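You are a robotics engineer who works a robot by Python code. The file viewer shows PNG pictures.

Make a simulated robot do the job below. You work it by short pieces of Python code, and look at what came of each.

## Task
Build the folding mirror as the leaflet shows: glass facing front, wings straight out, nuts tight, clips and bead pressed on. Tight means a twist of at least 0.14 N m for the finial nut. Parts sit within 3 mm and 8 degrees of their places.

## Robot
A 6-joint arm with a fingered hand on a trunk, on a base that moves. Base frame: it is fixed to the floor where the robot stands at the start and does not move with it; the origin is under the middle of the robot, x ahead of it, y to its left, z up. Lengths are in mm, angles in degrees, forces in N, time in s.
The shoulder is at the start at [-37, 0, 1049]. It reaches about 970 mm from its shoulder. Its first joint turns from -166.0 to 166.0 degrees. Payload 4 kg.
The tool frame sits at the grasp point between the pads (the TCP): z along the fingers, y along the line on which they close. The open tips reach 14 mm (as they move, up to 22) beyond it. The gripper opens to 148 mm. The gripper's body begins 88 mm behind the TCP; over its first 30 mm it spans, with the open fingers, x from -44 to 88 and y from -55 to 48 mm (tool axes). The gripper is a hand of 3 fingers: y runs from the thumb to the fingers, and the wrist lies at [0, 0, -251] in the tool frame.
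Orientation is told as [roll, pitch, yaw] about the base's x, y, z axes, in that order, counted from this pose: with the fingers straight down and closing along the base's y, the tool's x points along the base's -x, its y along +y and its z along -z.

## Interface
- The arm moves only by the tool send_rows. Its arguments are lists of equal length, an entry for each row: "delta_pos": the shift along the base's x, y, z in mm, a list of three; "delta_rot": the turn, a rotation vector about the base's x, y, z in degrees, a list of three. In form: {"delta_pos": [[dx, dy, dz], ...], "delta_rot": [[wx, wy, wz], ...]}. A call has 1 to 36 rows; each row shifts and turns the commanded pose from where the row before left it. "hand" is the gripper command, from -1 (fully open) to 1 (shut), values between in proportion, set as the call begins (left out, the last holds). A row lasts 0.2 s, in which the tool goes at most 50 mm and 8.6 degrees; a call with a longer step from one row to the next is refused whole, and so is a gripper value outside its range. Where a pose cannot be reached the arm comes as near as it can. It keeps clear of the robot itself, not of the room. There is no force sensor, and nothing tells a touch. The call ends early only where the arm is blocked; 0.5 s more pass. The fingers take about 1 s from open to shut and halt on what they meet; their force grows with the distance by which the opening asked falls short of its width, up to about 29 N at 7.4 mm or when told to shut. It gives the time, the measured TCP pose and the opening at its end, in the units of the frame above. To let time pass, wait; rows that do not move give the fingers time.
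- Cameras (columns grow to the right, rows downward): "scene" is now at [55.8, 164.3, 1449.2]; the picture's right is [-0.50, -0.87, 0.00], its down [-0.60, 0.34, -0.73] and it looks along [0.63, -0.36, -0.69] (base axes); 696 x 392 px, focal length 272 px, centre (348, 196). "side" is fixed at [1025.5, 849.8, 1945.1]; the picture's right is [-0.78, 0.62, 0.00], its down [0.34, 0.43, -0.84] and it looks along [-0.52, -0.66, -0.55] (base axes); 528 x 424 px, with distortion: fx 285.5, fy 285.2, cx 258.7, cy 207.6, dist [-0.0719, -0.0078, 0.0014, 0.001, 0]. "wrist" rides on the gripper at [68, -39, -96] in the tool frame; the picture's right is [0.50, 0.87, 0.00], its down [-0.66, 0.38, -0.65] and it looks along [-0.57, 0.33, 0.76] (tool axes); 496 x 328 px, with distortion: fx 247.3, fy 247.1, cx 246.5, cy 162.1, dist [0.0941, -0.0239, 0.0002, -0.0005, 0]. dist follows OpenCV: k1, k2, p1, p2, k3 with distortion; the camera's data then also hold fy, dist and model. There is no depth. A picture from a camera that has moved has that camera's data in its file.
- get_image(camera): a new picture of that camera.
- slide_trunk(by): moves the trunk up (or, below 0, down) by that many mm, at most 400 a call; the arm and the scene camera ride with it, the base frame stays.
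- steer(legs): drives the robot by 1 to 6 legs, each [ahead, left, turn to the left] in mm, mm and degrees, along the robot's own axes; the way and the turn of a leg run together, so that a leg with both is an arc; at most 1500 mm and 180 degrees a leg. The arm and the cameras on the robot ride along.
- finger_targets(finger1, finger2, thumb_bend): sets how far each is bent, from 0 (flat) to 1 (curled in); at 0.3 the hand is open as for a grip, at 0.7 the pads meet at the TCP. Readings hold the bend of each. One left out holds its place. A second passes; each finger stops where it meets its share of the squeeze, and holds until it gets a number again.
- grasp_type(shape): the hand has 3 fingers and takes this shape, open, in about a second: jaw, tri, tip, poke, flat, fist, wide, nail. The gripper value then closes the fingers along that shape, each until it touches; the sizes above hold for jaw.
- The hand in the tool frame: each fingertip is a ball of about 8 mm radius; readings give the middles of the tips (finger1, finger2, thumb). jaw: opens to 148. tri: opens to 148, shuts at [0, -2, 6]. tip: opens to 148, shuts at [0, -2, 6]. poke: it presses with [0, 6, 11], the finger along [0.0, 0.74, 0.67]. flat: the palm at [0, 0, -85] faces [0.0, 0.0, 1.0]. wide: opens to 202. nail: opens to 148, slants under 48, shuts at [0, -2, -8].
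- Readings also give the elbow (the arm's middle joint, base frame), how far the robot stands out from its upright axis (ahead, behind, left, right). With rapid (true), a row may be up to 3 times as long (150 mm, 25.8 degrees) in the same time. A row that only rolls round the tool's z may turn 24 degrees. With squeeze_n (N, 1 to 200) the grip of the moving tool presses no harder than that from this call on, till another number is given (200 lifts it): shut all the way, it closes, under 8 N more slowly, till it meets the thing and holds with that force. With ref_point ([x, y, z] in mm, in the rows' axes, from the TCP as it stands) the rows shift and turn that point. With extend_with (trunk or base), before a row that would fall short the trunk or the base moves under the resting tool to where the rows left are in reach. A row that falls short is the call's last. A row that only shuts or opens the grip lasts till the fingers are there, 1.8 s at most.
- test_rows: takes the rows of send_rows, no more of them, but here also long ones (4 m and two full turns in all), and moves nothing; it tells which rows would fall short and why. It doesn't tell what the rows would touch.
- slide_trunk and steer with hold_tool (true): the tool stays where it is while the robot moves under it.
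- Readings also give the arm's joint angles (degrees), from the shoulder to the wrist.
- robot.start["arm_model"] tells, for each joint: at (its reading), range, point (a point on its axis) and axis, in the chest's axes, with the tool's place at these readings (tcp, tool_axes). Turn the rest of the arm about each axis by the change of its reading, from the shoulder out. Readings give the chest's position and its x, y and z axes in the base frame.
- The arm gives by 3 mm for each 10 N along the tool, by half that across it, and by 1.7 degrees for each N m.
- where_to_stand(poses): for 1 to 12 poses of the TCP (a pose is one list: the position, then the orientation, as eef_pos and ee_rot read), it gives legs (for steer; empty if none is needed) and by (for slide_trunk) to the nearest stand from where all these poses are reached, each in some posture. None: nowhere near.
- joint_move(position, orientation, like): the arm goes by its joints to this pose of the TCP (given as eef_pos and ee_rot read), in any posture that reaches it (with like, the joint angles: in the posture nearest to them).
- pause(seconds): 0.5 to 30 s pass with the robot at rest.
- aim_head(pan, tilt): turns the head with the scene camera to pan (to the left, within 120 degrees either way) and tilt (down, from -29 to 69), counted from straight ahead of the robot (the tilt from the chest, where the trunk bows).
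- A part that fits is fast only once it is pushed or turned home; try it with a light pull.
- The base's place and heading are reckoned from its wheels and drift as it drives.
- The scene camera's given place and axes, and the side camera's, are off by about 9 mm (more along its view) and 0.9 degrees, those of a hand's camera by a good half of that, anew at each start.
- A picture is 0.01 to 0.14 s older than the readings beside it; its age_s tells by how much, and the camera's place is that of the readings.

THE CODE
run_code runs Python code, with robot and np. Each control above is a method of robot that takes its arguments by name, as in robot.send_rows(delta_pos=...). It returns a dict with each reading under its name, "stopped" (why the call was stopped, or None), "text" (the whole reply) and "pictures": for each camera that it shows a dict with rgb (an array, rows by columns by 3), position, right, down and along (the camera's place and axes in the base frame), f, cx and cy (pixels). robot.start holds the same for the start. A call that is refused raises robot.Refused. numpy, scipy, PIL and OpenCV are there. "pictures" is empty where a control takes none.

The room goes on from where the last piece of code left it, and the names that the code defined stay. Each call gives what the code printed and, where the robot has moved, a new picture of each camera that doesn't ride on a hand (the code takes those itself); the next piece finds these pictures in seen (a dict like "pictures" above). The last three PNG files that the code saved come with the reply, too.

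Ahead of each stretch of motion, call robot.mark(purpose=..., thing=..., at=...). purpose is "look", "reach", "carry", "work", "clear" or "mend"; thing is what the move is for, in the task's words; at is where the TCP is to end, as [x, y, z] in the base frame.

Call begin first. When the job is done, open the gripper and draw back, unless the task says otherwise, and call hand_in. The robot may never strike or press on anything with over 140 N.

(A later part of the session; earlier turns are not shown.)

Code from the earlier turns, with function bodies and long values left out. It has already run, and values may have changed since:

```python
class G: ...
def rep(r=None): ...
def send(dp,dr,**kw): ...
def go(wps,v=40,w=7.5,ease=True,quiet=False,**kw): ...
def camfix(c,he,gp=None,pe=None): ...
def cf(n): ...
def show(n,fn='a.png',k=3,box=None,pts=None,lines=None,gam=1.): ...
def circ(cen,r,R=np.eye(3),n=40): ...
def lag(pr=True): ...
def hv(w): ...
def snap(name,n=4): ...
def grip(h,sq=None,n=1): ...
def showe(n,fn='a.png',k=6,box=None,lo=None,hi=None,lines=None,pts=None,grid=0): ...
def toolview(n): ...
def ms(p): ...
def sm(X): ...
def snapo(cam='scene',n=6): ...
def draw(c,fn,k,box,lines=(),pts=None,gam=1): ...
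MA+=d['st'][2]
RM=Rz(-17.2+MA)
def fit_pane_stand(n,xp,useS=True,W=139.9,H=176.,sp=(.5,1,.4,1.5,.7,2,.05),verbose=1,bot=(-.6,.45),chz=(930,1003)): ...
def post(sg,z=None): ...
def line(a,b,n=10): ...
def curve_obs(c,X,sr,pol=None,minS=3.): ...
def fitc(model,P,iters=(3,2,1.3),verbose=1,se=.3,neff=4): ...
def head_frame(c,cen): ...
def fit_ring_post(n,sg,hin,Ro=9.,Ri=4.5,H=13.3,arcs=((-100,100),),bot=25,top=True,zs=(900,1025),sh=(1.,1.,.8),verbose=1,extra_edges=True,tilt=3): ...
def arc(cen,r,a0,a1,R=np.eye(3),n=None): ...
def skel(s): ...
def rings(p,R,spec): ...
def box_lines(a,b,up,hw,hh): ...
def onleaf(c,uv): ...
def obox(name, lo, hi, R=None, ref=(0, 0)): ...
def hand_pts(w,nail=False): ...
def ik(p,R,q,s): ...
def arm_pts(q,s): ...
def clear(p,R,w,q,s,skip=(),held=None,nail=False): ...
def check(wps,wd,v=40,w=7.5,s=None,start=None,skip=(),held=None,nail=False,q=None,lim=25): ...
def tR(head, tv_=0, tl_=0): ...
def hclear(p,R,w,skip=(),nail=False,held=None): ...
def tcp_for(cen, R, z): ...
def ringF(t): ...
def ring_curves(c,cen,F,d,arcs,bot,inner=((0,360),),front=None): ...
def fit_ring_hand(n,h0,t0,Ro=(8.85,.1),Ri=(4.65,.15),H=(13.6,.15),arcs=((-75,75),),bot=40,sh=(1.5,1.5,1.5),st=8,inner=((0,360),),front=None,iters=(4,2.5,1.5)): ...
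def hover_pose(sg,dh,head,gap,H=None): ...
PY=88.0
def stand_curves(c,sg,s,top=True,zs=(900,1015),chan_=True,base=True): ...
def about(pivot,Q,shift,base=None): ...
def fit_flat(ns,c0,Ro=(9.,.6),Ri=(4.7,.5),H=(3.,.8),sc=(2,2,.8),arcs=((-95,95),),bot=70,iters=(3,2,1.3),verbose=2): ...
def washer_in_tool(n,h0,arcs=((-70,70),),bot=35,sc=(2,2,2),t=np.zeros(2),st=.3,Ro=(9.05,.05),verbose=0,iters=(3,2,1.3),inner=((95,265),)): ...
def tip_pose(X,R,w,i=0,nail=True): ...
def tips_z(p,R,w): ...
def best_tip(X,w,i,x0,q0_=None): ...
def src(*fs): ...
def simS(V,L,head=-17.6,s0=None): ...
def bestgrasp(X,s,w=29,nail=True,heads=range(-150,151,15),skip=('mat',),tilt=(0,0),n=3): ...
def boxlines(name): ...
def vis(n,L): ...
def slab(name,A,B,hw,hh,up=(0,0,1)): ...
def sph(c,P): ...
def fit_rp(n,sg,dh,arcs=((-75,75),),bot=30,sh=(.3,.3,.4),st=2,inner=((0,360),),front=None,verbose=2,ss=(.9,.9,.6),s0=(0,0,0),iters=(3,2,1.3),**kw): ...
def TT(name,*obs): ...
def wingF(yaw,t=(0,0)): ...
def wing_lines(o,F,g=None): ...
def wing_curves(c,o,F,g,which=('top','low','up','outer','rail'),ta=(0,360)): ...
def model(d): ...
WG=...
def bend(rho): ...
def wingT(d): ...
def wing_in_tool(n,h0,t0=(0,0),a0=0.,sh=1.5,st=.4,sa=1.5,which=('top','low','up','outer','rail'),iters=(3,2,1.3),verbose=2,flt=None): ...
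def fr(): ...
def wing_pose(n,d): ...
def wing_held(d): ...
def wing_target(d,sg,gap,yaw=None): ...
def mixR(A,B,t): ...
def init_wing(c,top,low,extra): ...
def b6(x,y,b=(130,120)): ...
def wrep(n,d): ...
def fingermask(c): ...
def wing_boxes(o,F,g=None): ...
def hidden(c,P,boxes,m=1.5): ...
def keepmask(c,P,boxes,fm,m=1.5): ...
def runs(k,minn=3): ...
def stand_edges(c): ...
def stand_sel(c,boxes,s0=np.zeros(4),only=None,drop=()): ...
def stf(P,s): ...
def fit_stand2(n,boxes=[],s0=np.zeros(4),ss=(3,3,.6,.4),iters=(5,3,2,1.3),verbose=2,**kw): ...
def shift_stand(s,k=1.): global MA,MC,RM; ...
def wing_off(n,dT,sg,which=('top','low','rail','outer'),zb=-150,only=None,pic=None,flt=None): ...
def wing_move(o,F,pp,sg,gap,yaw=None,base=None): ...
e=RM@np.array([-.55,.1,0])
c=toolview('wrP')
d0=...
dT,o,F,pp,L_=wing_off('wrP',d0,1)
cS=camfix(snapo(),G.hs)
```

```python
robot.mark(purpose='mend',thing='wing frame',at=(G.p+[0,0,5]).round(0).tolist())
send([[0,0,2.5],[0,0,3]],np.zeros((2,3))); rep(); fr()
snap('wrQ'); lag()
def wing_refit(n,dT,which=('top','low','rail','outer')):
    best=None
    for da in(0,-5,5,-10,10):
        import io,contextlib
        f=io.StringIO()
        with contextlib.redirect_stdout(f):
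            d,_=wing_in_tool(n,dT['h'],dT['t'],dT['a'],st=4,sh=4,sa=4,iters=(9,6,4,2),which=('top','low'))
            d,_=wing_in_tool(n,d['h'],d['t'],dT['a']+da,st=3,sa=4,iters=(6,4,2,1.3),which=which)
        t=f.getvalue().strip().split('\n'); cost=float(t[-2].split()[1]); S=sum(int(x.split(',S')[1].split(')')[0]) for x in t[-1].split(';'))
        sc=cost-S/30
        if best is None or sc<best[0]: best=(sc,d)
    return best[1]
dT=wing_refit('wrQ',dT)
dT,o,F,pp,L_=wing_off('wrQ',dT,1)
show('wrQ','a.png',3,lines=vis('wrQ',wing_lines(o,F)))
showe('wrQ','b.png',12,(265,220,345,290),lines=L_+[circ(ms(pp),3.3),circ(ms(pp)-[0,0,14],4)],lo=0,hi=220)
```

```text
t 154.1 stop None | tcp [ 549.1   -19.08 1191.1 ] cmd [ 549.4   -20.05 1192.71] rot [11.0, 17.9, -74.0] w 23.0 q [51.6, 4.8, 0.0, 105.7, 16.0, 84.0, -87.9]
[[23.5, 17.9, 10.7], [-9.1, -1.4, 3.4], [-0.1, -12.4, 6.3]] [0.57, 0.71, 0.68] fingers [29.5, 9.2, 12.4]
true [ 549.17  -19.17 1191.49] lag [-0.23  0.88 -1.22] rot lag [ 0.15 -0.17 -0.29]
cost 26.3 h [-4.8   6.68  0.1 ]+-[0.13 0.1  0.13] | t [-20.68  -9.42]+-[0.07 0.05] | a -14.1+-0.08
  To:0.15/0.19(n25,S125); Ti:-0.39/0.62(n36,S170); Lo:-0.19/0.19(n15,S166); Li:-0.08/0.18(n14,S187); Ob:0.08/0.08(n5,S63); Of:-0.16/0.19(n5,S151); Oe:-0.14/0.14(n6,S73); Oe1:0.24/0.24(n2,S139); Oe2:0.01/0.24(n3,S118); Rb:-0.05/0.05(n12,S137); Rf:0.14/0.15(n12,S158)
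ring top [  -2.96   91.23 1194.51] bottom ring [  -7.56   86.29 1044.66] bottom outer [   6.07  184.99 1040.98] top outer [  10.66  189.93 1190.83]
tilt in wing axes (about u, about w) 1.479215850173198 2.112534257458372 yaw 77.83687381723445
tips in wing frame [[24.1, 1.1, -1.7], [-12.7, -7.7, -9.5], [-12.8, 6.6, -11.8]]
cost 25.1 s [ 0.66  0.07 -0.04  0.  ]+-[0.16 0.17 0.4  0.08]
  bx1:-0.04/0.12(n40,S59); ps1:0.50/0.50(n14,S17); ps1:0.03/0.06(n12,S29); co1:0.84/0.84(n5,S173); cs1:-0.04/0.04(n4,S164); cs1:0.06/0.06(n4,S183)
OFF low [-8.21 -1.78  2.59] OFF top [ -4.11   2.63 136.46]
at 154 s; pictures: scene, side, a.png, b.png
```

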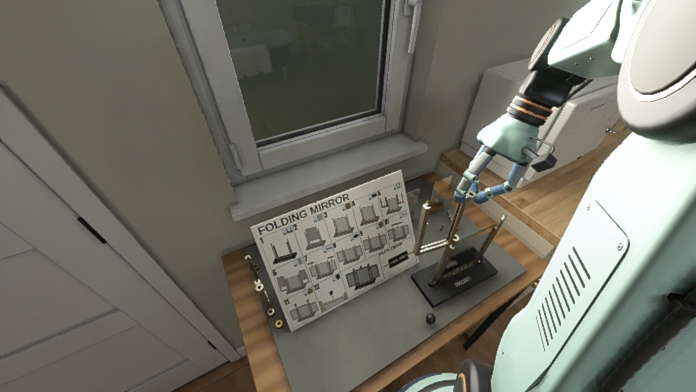

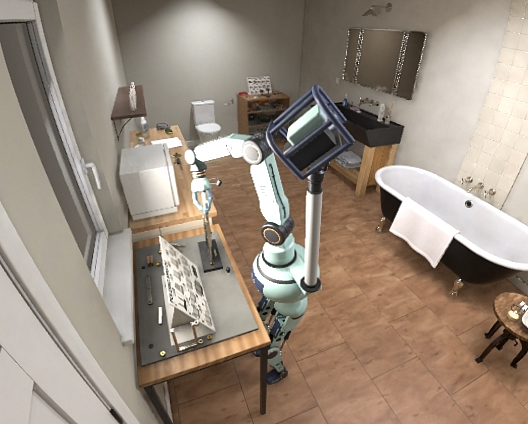

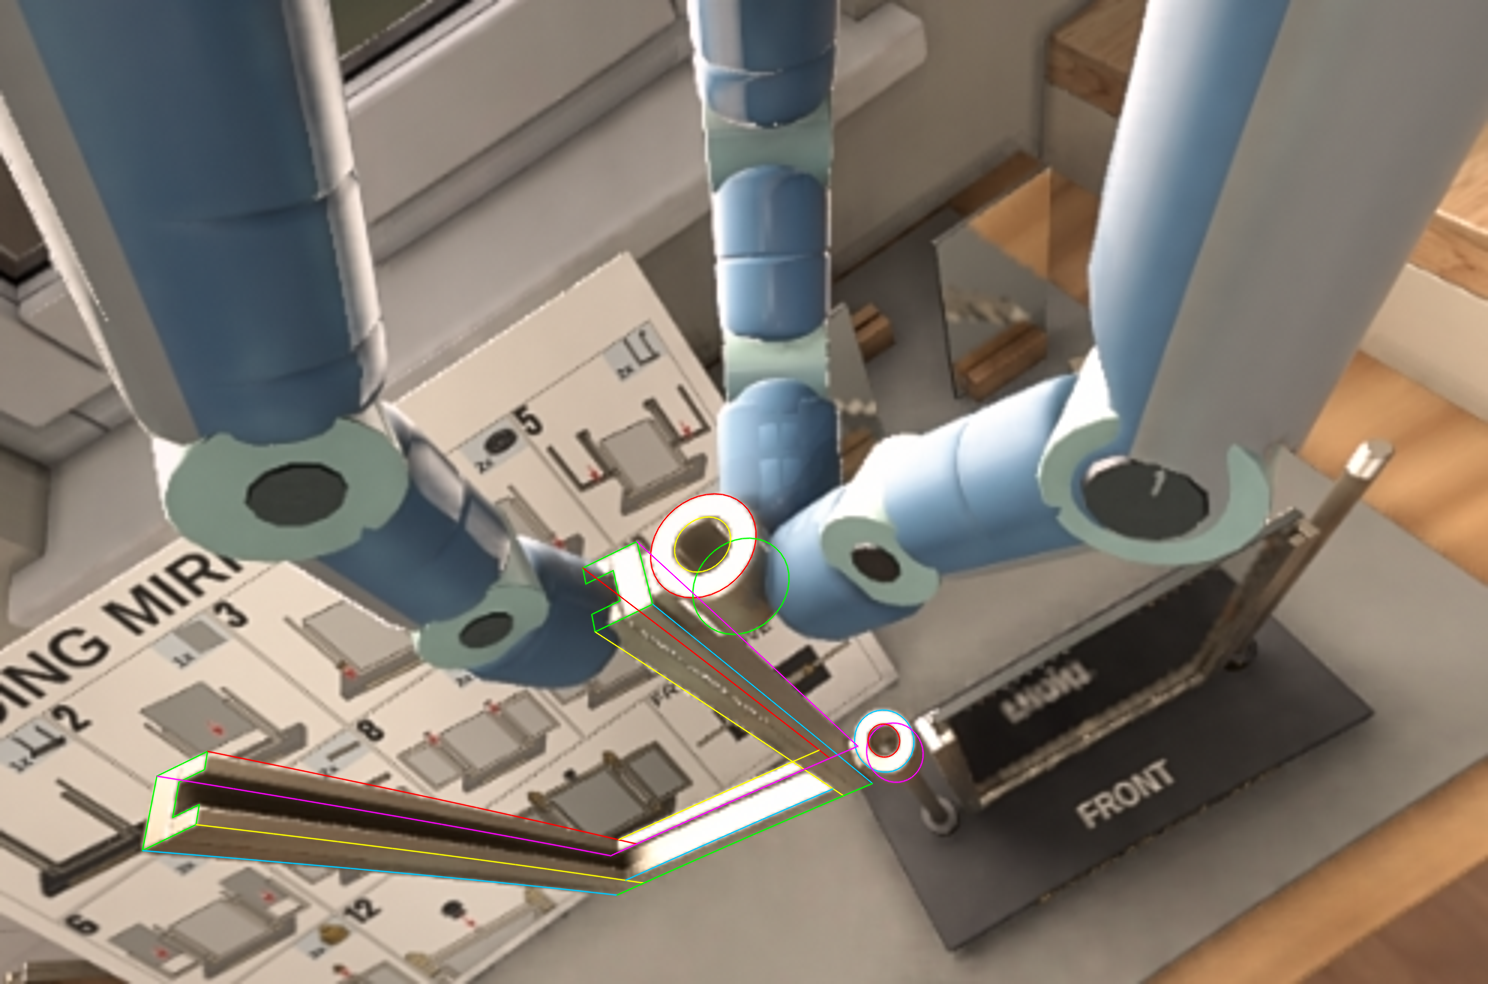

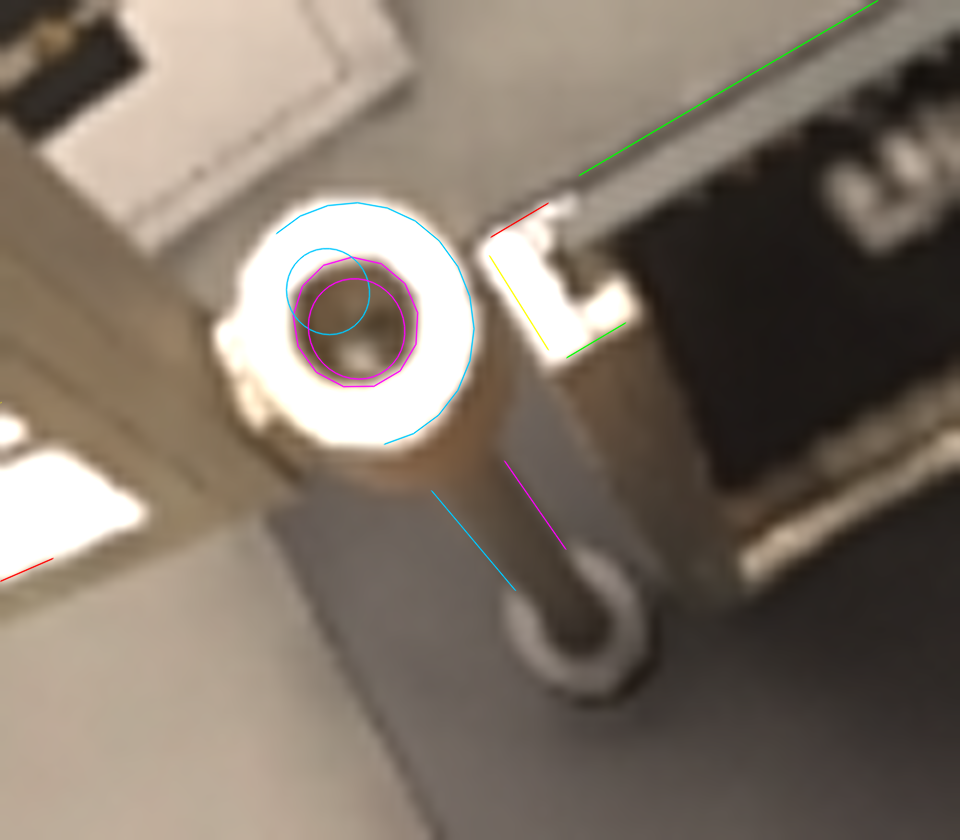

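```python
robot.mark(purpose='carry',thing='wing frame',at=(post(1,1025)).round(0).tolist())
pn,Rn=wing_move(o,F,pp,1,3.); print(sm(pn)-sm(G.p))
go([(pn,Rn,2.5)],w=1.2); fr()
snap('wrR'); lag()
dT=wing_refit('wrR',dT)
dT,o,F,pp,L_=wing_off('wrR',dT,1)
showe('wrR','b.png',12,(265,220,345,290),lines=L_+[circ(ms(pp),3.3),circ(ms(pp)-[0,0,14],4)],lo=0,hi=220)
```

```text
[ 3.68 -3.1   0.34]
t 155.1 stop None | tcp [ 552.27  -23.23 1192.1 ] cmd [ 552.84  -23.41 1193.05] rot [13.3, 18.3, -73.0] w 23.0 q [52.8, 5.7, 0.0, 105.0, 17.8, 84.6, -89.8]
[[23.5, 17.9, 10.7], [-9.1, -1.5, 3.2], [-0.1, -12.4, 6.3]] [0.57, 0.71, 0.68] fingers [29.5, 9.2, 12.4]
true [ 552.03  -22.93 1192.8 ] lag [-0.81  0.48 -0.26] rot lag [-0.03  0.19 -0.18]
cost 21.7 h [-4.66  6.84  0.02]+-[0.13 0.1  0.13] | t [-20.87  -9.11]+-[0.07 0.05] | a -13.87+-0.08
  To:0.15/0.16(n23,S152); Ti:-0.52/0.59(n35,S169); Lo:-0.17/0.17(n15,S153); Li:-0.16/0.16(n14,S185); Ob:0.17/0.17(n5,S58); Of:-0.15/0.15(n5,S146); Oe:-0.09/0.14(n6,S60); Oe1:0.16/0.16(n2,S128); Oe2:0.08/0.19(n3,S110); Rb:-0.01/0.08(n12,S135); Rf:0.07/0.07(n12,S151)
ring top [   0.27   87.71 1195.95] bottom ring [  -1.49   87.02 1045.96] bottom outer [  11.45  185.87 1045.35] top outer [  13.21  186.56 1195.34]
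tilt in wing axes (about u, about w) 0.6323695271526552 0.34988166211760824 yaw 78.23756666153224
tips in wing frame [[23.9, 1.1, -1.6], [-13.0, -7.5, -9.3], [-12.9, 6.8, -11.9]]
cost 21.8 s [ 0.05 -0.49 -0.07  0.01]+-[0.15 0.16 0.4  0.08]
  bx1:-0.05/0.06(n45,S54); ps1:0.63/0.63(n21,S16); ps1:0.10/0.11(n18,S22); co1:0.51/0.51(n5,S189); cs1:0.08/0.12(n4,S164); cs1:0.02/0.04(n4,S175)
OFF low [-1.53 -0.49  3.93] OFF top [  0.04   0.13 137.92]
at 155 s; pictures: scene, side, b.png
```

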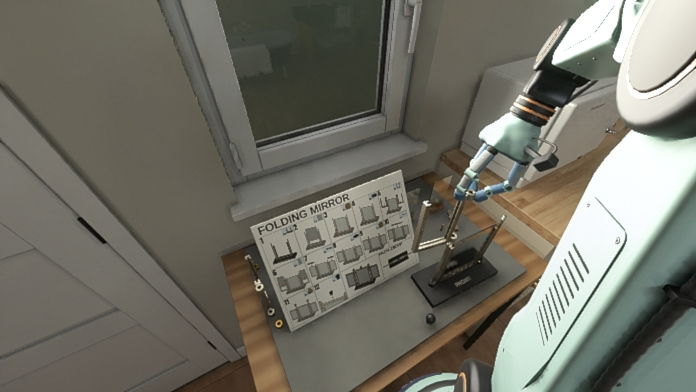

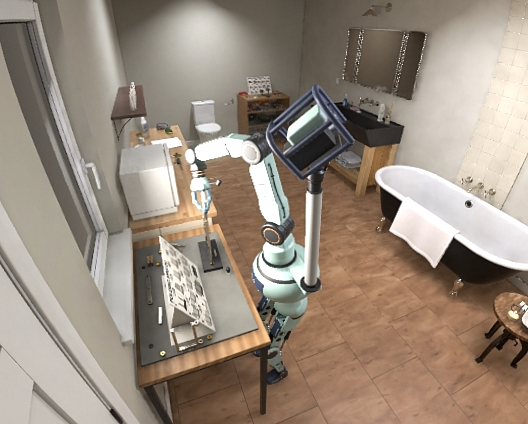

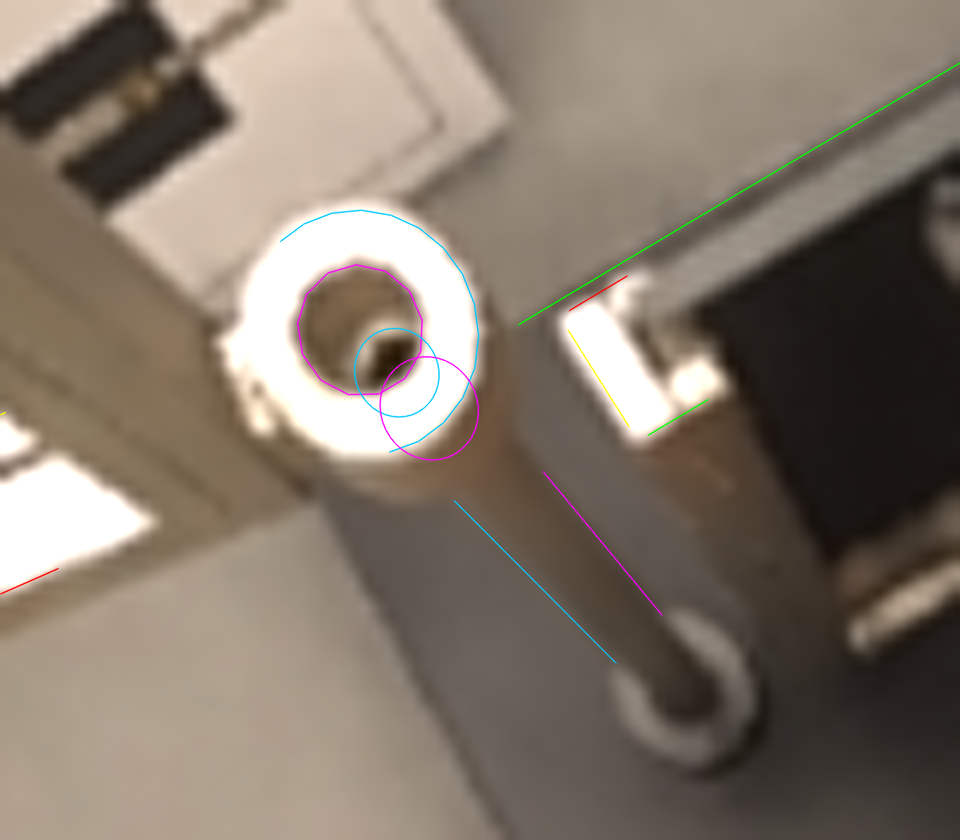

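```python
e=RM@np.array([1.55,.5,0])
send([e*.7+[0,0,-1.5],e*.3+[0,0,-2]],np.zeros((2,3))); rep(); fr()
snap('wrS'); lag()
dT,o,F,pp,L_=wing_off('wrS',dT,1)
showe('wrS','b.png',14,(270,225,330,280),lines=[circ(ms(pp),3.3),circ(o+F@[0,0,-150],4.6)],lo=0,hi=220)
```

```text
t 155.8 stop None | tcp [ 553.16  -22.74 1189.9 ] cmd [ 554.42  -23.03 1189.55] rot [13.3, 18.3, -73.2] w 22.9 q [52.6, 6.0, 0.0, 105.1, 17.9, 84.2, -89.7]
[[23.5, 17.9, 10.7], [-9.1, -1.5, 3.2], [-0.1, -12.4, 6.3]] [0.57, 0.71, 0.68] fingers [29.5, 9.2, 12.4]
true [ 553.67  -22.84 1189.52] lag [-0.74  0.19 -0.03] rot lag [-0.09  0.14 -0.32]
cost 29.5 h [-4.51  6.9   0.04]+-[0.13 0.11 0.13] | t [-21.06  -8.61]+-[0.07 0.05] | a -13.7+-0.08
  To:0.17/0.20(n24,S150); Ti:-0.54/0.69(n36,S160); Lo:-0.16/0.19(n15,S164); Li:-0.05/0.09(n14,S196); Ob:0.08/0.13(n5,S51); Of:-0.12/0.14(n5,S152); Oe:-0.19/0.23(n6,S71); Oe1:0.20/0.28(n3,S131); Oe2:-0.08/0.08(n3,S111); Rb:-0.09/0.10(n12,S138); Rf:0.15/0.15(n12,S153)
ring top [   2.08   87.92 1192.68] bottom ring [  -0.91   87.16 1042.71] bottom outer [  11.79  186.04 1041.95] top outer [  14.78  186.81 1191.92]
tilt in wing axes (about u, about w) 1.0951839551481424 0.43581528155428156 yaw 78.37522035547057
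tips in wing frame [[23.9, 1.2, -1.6], [-13.0, -7.3, -9.3], [-12.9, 6.9, -11.9]]
cost 24.8 s [-0.29 -0.72 -0.06 -0.02]+-[0.16 0.16 0.4  0.08]
  bx1:-0.00/0.09(n52,S52); ps1:0.69/0.69(n21,S18); ps1:0.09/0.10(n18,S26); co1:0.76/0.76(n5,S187); cs1:-0.05/0.06(n4,S190); cs1:0.08/0.08(n4,S180)
OFF low [-0.64 -0.12  0.67] OFF top [  2.03   0.56 134.64]
at 156 s; pictures: scene, side, b.png
```

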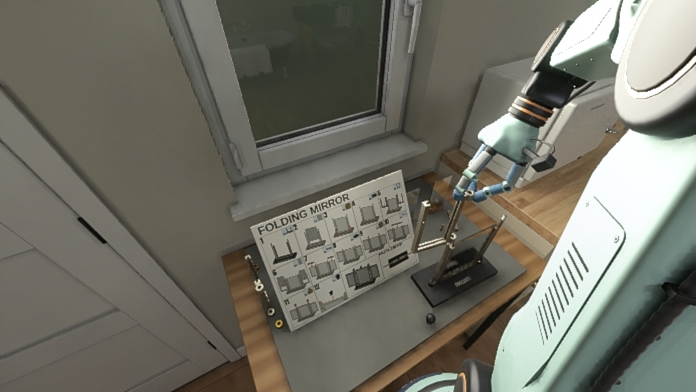

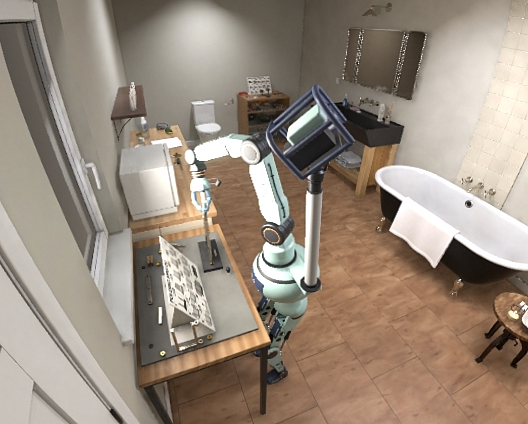

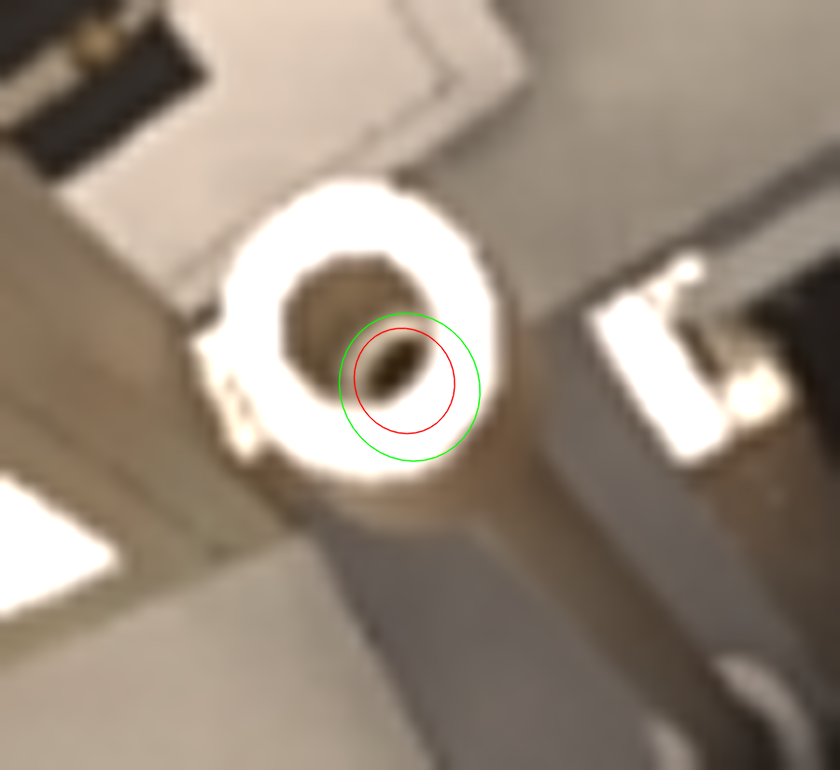

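```python
e=RM@np.array([.5,.1,0])
send([e+[0,0,-1],[0,0,-1.5],[0,0,-1.5],[0,0,-1.5]],np.zeros((4,3))); rep(); fr()
snap('wrT'); lag()
dT=wing_refit('wrT',dT)
dT,o,F,pp,L_=wing_off('wrT',dT,1)
showe('wrT','b.png',14,(270,225,330,280),lines=[circ(ms(pp),3.3),circ(o+F@[0,0,-150],4.6)],lo=0,hi=220)
```

```text
t 156.9 stop None | tcp [ 554.52  -23.06 1184.5 ] cmd [ 554.92  -22.97 1184.05] rot [13.3, 18.3, -73.1] w 22.9 q [52.4, 6.3, 0.0, 105.6, 18.0, 83.3, -89.9]
[[23.5, 17.9, 10.7], [-9.1, -1.5, 3.2], [-0.1, -12.4, 6.3]] [0.57, 0.71, 0.68] fingers [29.5, 9.2, 12.4]
true [ 554.93  -23.52 1184.54] lag [ 0.01 -0.55  0.49] rot lag [-0.05  0.11 -0.24]
cost 29.8 h [-4.63  6.91 -0.01]+-[0.14 0.11 0.14] | t [-21.    -8.83]+-[0.07 0.05] | a -13.81+-0.08
  To:0.14/0.26(n25,S130); Ti:-0.46/0.65(n36,S161); Lo:-0.20/0.20(n15,S159); Li:-0.20/0.23(n14,S183); Ob:0.02/0.06(n5,S54); Of:-0.07/0.07(n5,S144); Oe:-0.02/0.13(n6,S54); Oe1:0.10/0.24(n3,S123); Oe2:-0.01/0.13(n3,S113); Rb:-0.04/0.09(n12,S116); Rf:0.10/0.10(n12,S150)
ring top [   3.27   87.41 1187.68] bottom ring [   0.9    86.65 1037.7 ] bottom outer [  13.74  185.52 1037.  ] top outer [  16.11  186.28 1186.98]
tilt in wing axes (about u, about w) 0.8601081361522398 0.40437327823199204 yaw 78.29738890234191
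tips in wing frame [[23.9, 1.1, -1.6], [-13.0, -7.4, -9.3], [-12.9, 6.8, -11.9]]
cost 24.8 s [ 0.66 -1.19 -0.04  0.02]+-[0.15 0.16 0.4  0.08]
  bx1:-0.10/0.12(n50,S53); ps1:0.61/0.61(n21,S16); ps1:0.09/0.09(n19,S25); co1:0.61/0.61(n5,S190); cs1:-0.02/0.06(n4,S182); cs1:0.09/0.09(n4,S170)
OFF low [ 0.28 -0.16 -4.35] OFF top [  2.39   0.52 129.63]
at 157 s; pictures: scene, side, b.png
```

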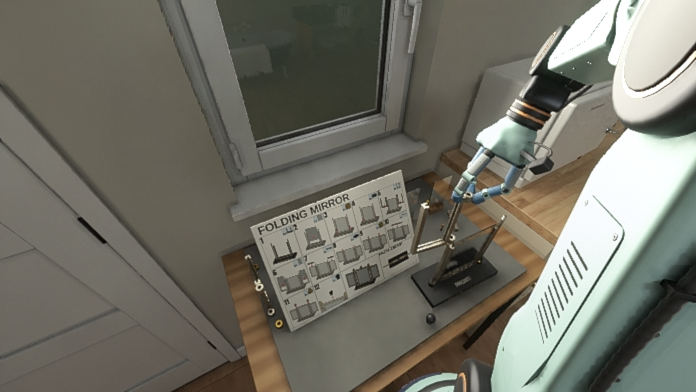

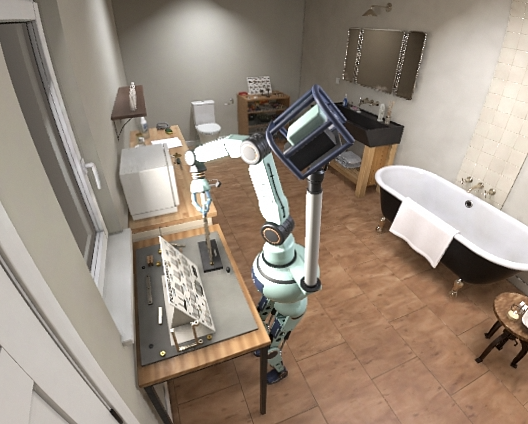

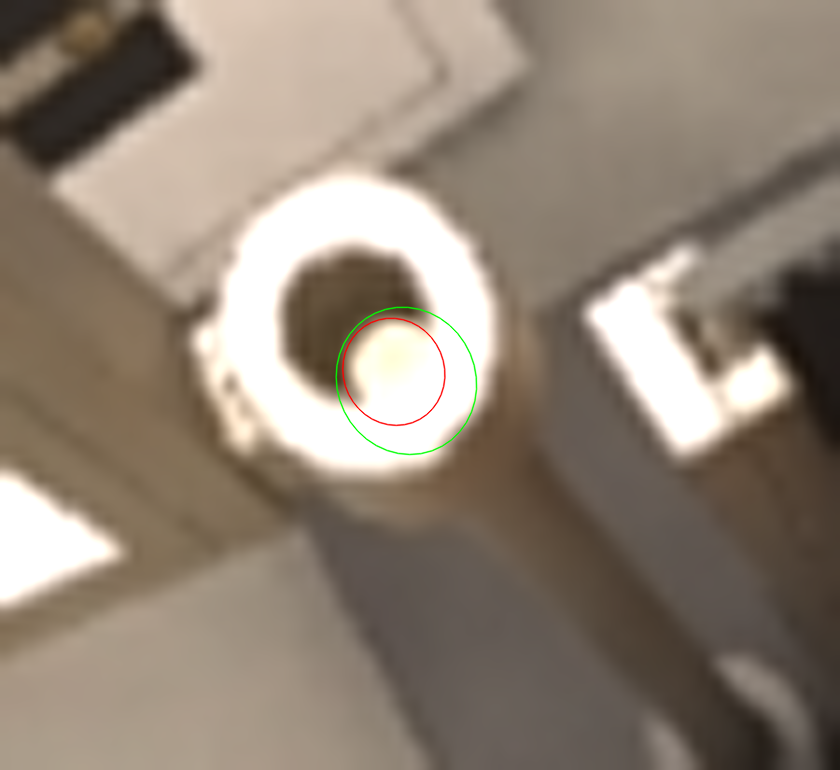

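```python
pn,Rn=wing_move(o,F,pp,1,-128,MA+90); print(sm(pn)-sm(G.p))
wps=[(G.p+[0,0,-14],None,4),((G.p+pn)/2,mixR(G.R,Rn,.6),12),(pn,Rn,12)]
check(wps,23,lim=40); 
go(wps); fr()
snap('wrU'); lag()
show('wrU','a.png',3)
d_=wing_refit('wrU',dT)
d_,o,F,pp,L_=wing_off('wrU',d_,1,which=('top','rail','outer'))
showe('wrU','b.png',6,(180,140,340,290),lines=L_+[circ(ms(pp),3.3),circ(o+F@[0,0,-16],4.6)],lo=0,hi=255)
```

```text
[  -1.7    -0.34 -123.64]
   mirror:-0.3 finger@[553.0, -23.0, 1060.0]
   q end [  51.   16.    0.  115.   19.   66. -102.]
t 160.2 stop None | tcp [ 551.49  -24.1  1059.  ] cmd [ 553.21  -23.18 1060.41] rot [14.1, 18.0, -65.5] w 22.9 q [50.8, 16.1, 0.0, 115.2, 18.4, 65.8, -101.4]
[[23.5, 17.9, 10.7], [-9.1, -1.5, 3.2], [-0.1, -12.4, 6.3]] [0.57, 0.71, 0.68] fingers [29.5, 9.2, 12.4]
true [ 551.43  -23.69 1058.66] lag [-1.78 -0.51 -1.76] rot lag [-0.11  0.21 -0.29]
cost 15.4 h [-4.49  6.89 -0.3 ]+-[0.45 0.11 0.58] | t [-20.63  -9.  ]+-[0.28 0.14] | a -13.58+-0.21
  To:0.08/0.22(n27,S143); Ti:-0.41/0.45(n36,S163); Ob:0.02/0.13(n5,S126); Of:-0.04/0.07(n5,S93); Oe:0.01/0.14(n6,S26); Oe1:0.05/0.17(n3,S131); Oe2:0.02/0.11(n3,S155); Rb:-0.06/0.06(n12,S137); Rf:0.08/0.08(n12,S159)
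ring top [  -1.1    86.76 1061.51] bottom ring [ -0.67  87.43 911.51] bottom outer [ -0.88 187.13 911.96] top outer [  -1.31  186.46 1061.95]
tilt in wing axes (about u, about w) -0.1641553317107762 -0.2541771881578736 yaw 85.81647882468768
tips in wing frame [[23.8, 1.2, -1.4], [-13.2, -7.3, -8.9], [-13.0, 7.0, -11.5]]
cost 8.9 s [-0.94 -1.05 -0.09  0.  ]+-[0.22 0.12 0.4  0.1 ]
  ps1:0.19/0.29(n18,S60); ps1:-0.18/0.28(n14,S69); cs1:0.03/0.09(n4,S133)
OFF low [   0.28    0.48 -130.49] OFF top [-0.1  -0.12  3.5 ]
at 160 s; pictures: scene, side, a.png, b.png
```

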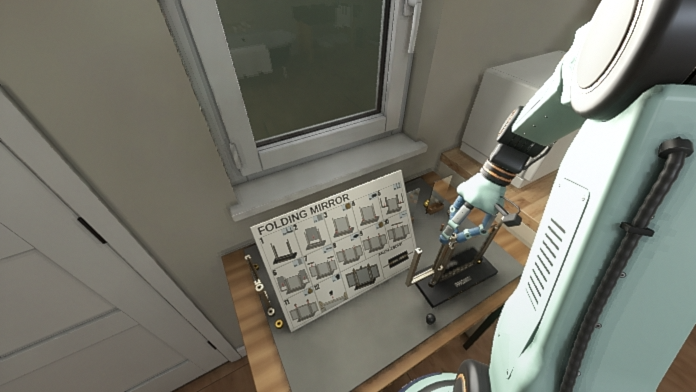

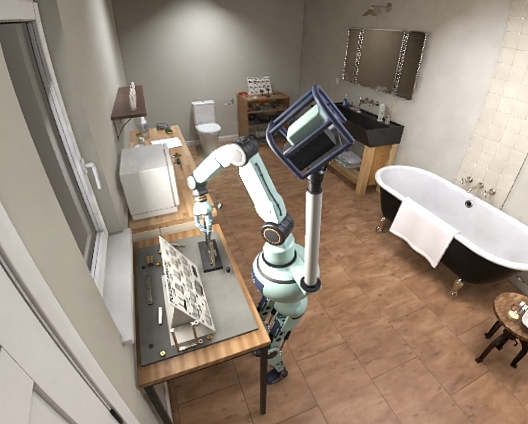

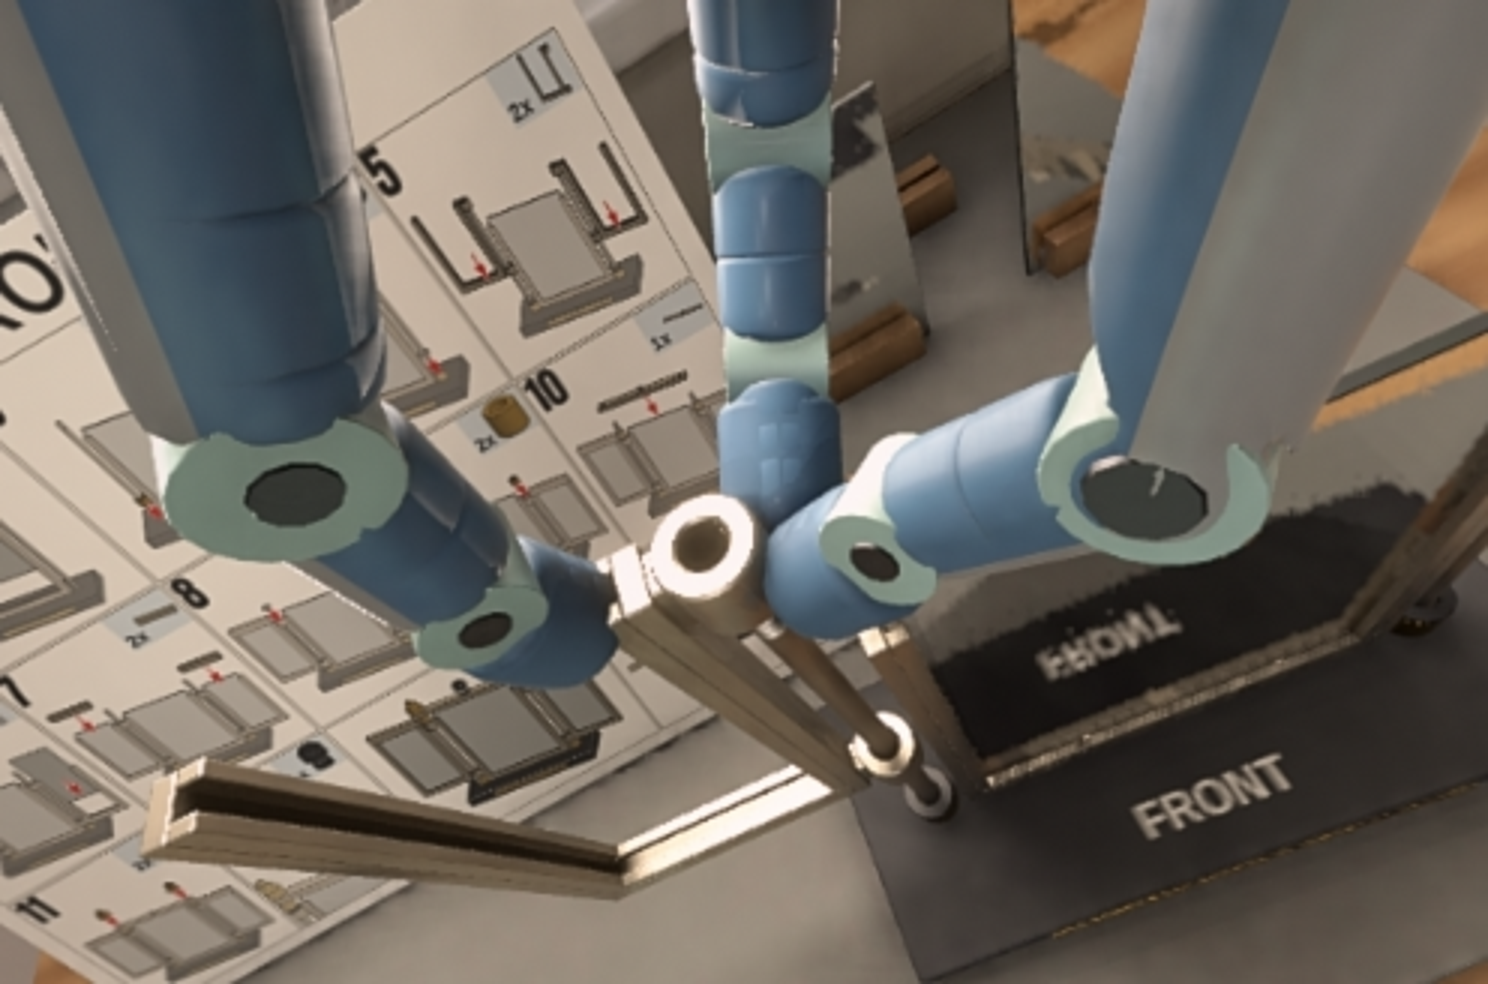

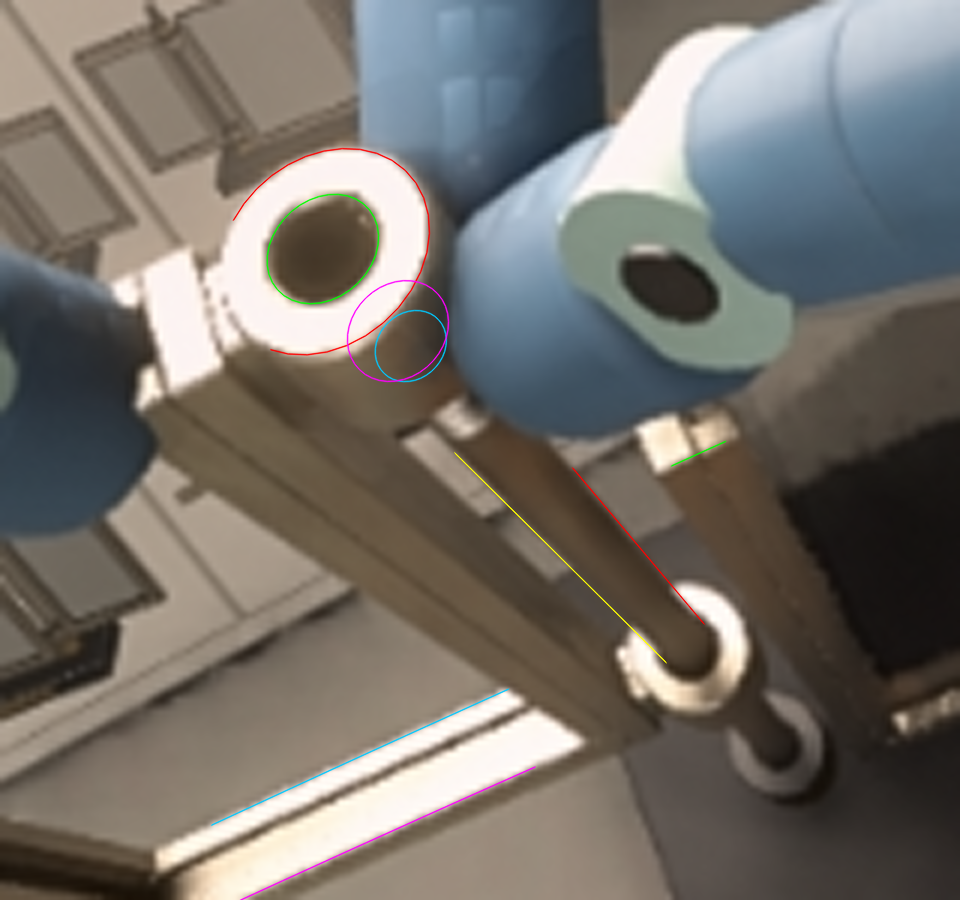

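```python
dT=d_
send([[0,0,-1.5],[0,0,-2],[0,0,-2],[0,0,-2]],np.zeros((4,3))); rep(); fr()
snap('wrV'); lag()
dT,o,F,pp,L_=wing_off('wrV',dT,1,which=('top','rail','outer'))
showe('wrV','b.png',6,(180,140,340,290),lines=L_+[circ(ms(pp),3.3),circ(o+F@[0,0,-16],4.6)],lo=0,hi=255)
```

```text
t 161.3 stop None | tcp [ 553.48  -25.47 1052.  ] cmd [ 553.21  -23.18 1052.91] rot [14.3, 17.9, -65.2] w 22.9 q [50.7, 16.9, 0.0, 115.3, 18.7, 64.9, -102.0]
[[23.5, 17.9, 10.7], [-9.1, -1.5, 3.2], [-0.1, -12.4, 6.3]] [0.57, 0.71, 0.68] fingers [29.5, 9.2, 12.4]
true [ 553.13  -24.53 1052.68] lag [-0.07 -1.35 -0.24] rot lag [-0.09  0.02  0.  ]
cost 16.2 h [-3.98  6.92 -0.62]+-[0.45 0.1  0.59] | t [-20.59  -8.27]+-[0.28 0.14] | a -13.31+-0.22
  To:0.01/0.19(n25,S144); Ti:-0.33/0.42(n36,S171); Ob:0.08/0.08(n5,S160); Of:-0.11/0.11(n5,S89); Oe:-0.17/0.21(n6,S45); Oe1:0.11/0.11(n3,S141); Oe2:-0.00/0.09(n3,S147); Rb:-0.12/0.16(n12,S136); Rf:0.09/0.10(n12,S165)
ring top [   1.1    86.07 1055.16] bottom ring [  0.23  87.46 905.17] bottom outer [ -1.18 187.14 906.1 ] top outer [  -0.31  185.76 1056.09]
tilt in wing axes (about u, about w) 0.3236873107786061 -0.5343057304976749 yaw 86.50758739146963
tips in wing frame [[23.8, 1.5, -1.2], [-13.3, -6.8, -8.4], [-13.1, 7.4, -11.2]]
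cost 5.8 s [-0.02 -1.32 -0.07 -0.  ]+-[0.22 0.12 0.39 0.1 ]
  ps1:0.14/0.16(n19,S62); ps1:-0.19/0.20(n15,S68); cs1:0.02/0.04(n4,S126)
OFF low [   0.24    0.78 -136.86] OFF top [ 1.02 -0.46 -2.87]
at 161 s; pictures: scene, side, b.png
```

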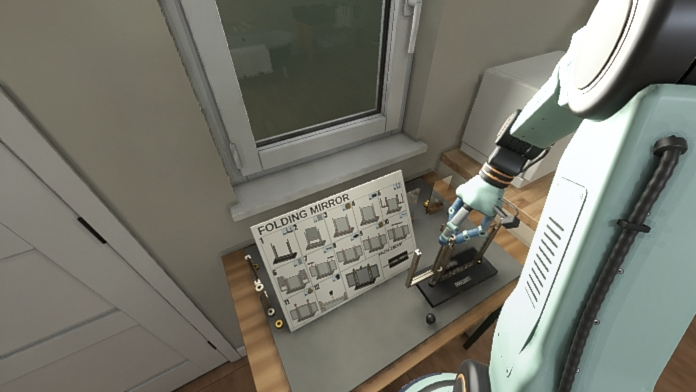

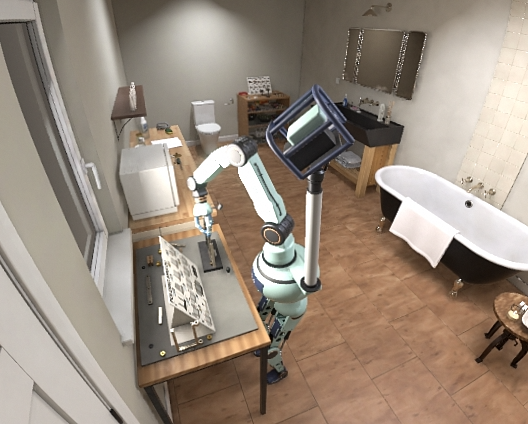

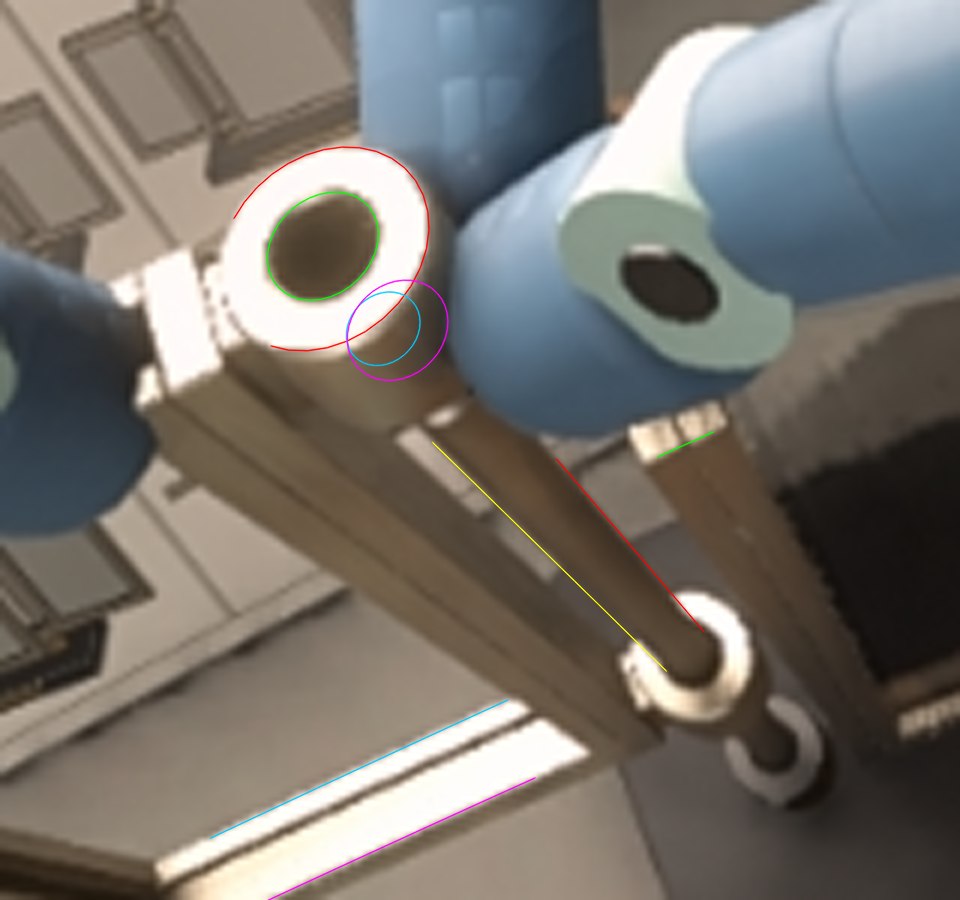

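```python
e=RM@np.array([-.9,.45,0])
send([e+[0,0,-2],[0,0,-3],[0,0,-4],[0,0,-4],[0,0,-2.5]],np.zeros((5,3))); rep(); fr()
snap('wrW'); lag()
dT,o,F,pp,L_=wing_off('wrW',dT,1,which=('top','rail','outer'))
showe('wrW','b.png',6,(180,140,340,290),lines=L_+[circ(ms(pp),3.3),circ(o+F@[0,0,-16],4.6)],lo=0,hi=255)
```

```text
t 162.6 stop None | tcp [ 551.6   -23.44 1037.6 ] cmd [ 552.34  -22.67 1037.41] rot [14.3, 18.1, -65.1] w 22.8 q [50.7, 18.2, 0.0, 116.4, 19.1, 62.7, -102.9]
[[22.5, 18.6, 11.5], [-9.1, -1.5, 3.2], [-0.5, -10.6, 4.4]] [0.57, 0.71, 0.68] fingers [29.2, 9.2, 10.6]
true [ 551.71  -22.95 1037.88] lag [-0.63 -0.29  0.47] rot lag [0.07 0.12 0.03]
cost 21.2 h [-3.45  7.61  0.15]+-[0.46 0.11 0.59] | t [-21.29  -7.77]+-[0.27 0.15] | a -13.24+-0.22
  To:-0.08/0.16(n25,S125); Ti:-0.44/0.46(n33,S143); Ob:-0.15/0.15(n4,S26); Of:0.06/0.06(n4,S95); Oe:-0.32/0.32(n5,S65); Oe1:0.58/0.58(n2,S135); Oe2:0.00/0.05(n3,S141); Rb:0.10/0.10(n10,S207); Rf:-0.09/0.09(n12,S60)
ring top [   0.31   87.72 1041.27] bottom ring [ -2.55  88.09 891.3 ] bottom outer [ -4.4  187.78 891.58] top outer [  -1.54  187.4  1041.56]
tilt in wing axes (about u, about w) 1.0898265196213106 -0.16290081121183056 yaw 86.75508075284736
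tips in wing frame [[23.7, 0.9, -2.7], [-13.4, -6.1, -9.4], [-13.0, 6.4, -10.2]]
cost 4.6 s [ 1.05 -0.25  0.   -0.01]+-[1.01 0.39 0.4  0.1 ]
  ps1:0.08/0.13(n19,S50); ps1:-0.06/0.19(n14,S61)
OFF low [  -3.61    0.34 -150.8 ] OFF top [ -1.06   0.01 -16.83]
at 163 s; pictures: scene, side, b.png
```

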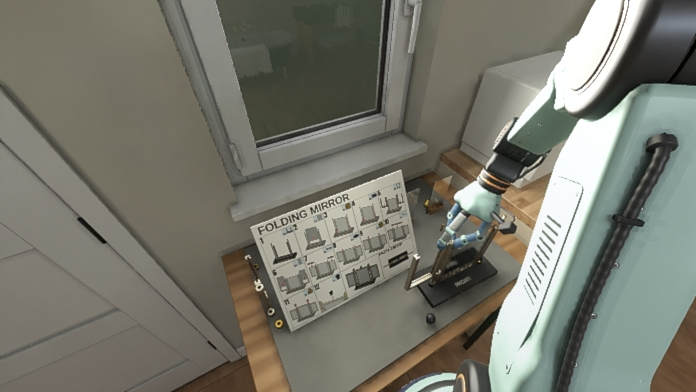

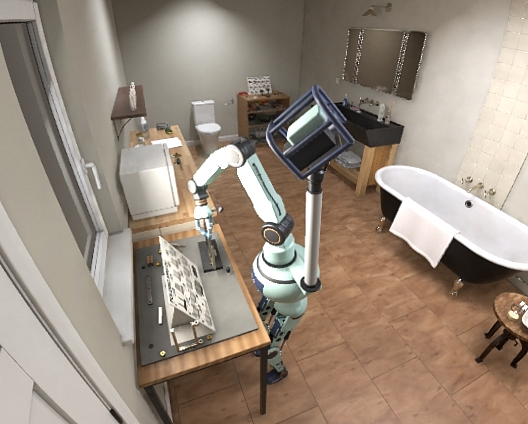

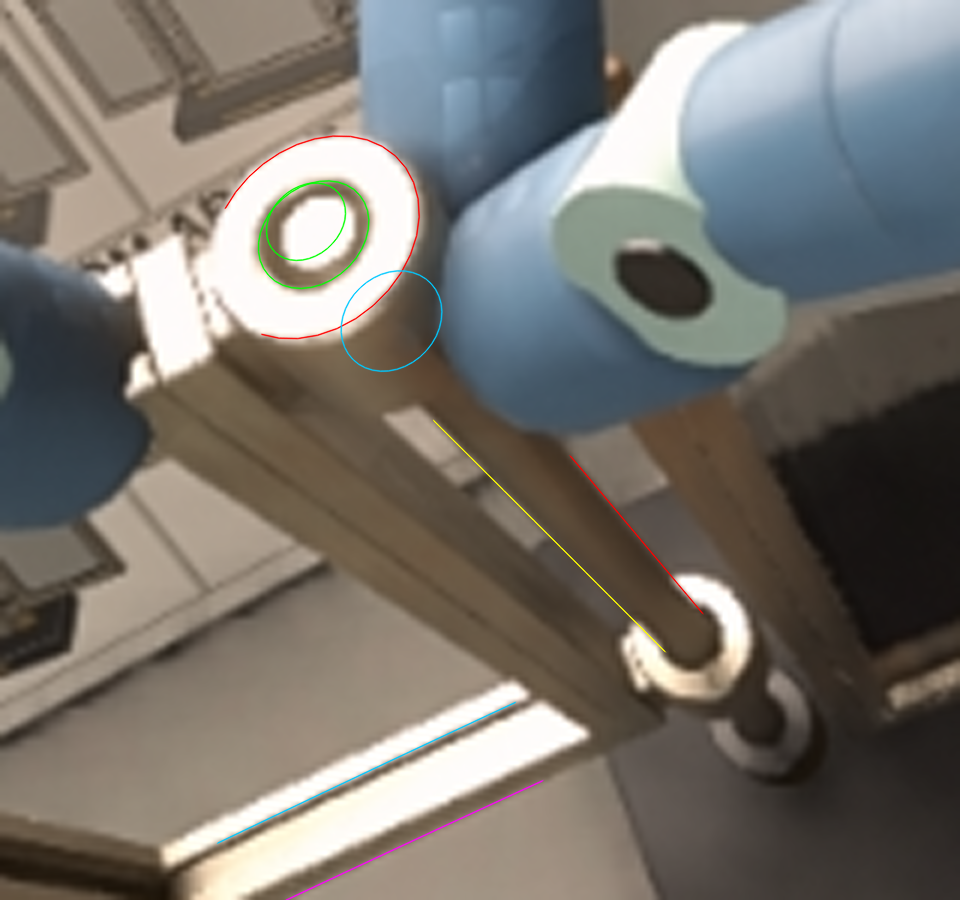

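```python
robot.mark(purpose='clear',thing='wing frame',at=(G.p+[0,0,60]).round(0).tolist())
grip(hv(58),None,1); fr()
snap('wrX'); lag()
def wing_on_post(n,sg,yaw0=None,z0=1002.,which=('low','rail','outer'),verbose=2,iters=(6,4,2,1.3),s=np.zeros(4)):
    c=cf(n); fm=fingermask(c); yaw0=MA+sg*90 if yaw0 is None else yaw0
    def cur(d): return wing_curves(c,stf(np.array([0,sg*PY,0]),s)+RM@np.r_[d['xy'],d['z']],wingF(d['yaw'],d['t']),WG,which)
    d0=dict(xy=np.zeros(2),z=z0,yaw=yaw0,t=np.zeros(2)); ks=[np.where(keepmask(c,x[1],[],fm))[0] for x in cur(d0)]
    def model(d): return [(x[0],x[1][k],x[2]) for x,k in zip(cur(d),ks) if len(k)>2],np.zeros(1)
    d,cv=fitc(model,dict(xy=(np.zeros(2),.8),z=(z0,2),yaw=(yaw0,5),t=(np.zeros(2),.3)),iters=iters,verbose=verbose)
    print('yaw off',d['yaw']-MA-sg*90); return d,[x[1] for x in cv]
show('wrX','a.png',3,lines=vis('wrX',wing_lines(post(1,1002),wingF(MA+90))))
```

```text
t 163.9 stop None | tcp [ 551.6   -23.44 1037.7 ] cmd [ 552.34  -22.67 1037.41] rot [14.4, 18.1, -65.1] w 57.7 q [50.7, 18.3, 0.0, 116.4, 19.1, 62.7, -102.9]
[[33.7, 18.8, 5.7], [-32.3, 17.9, 6.7], [-0.1, -36.9, 6.5]] [0.54, 0.55, 0.54]
[[33.7, 18.8, 5.7], [-32.3, 17.9, 6.7], [-0.1, -36.9, 6.5]] [0.54, 0.55, 0.54] jaw [38.6, 36.9, 36.9]
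true [ 551.71  -22.94 1037.97] lag [-0.63 -0.27  0.56] rot lag [0.11 0.07 0.01]
at 164 s; pictures: scene, side, a.png
```

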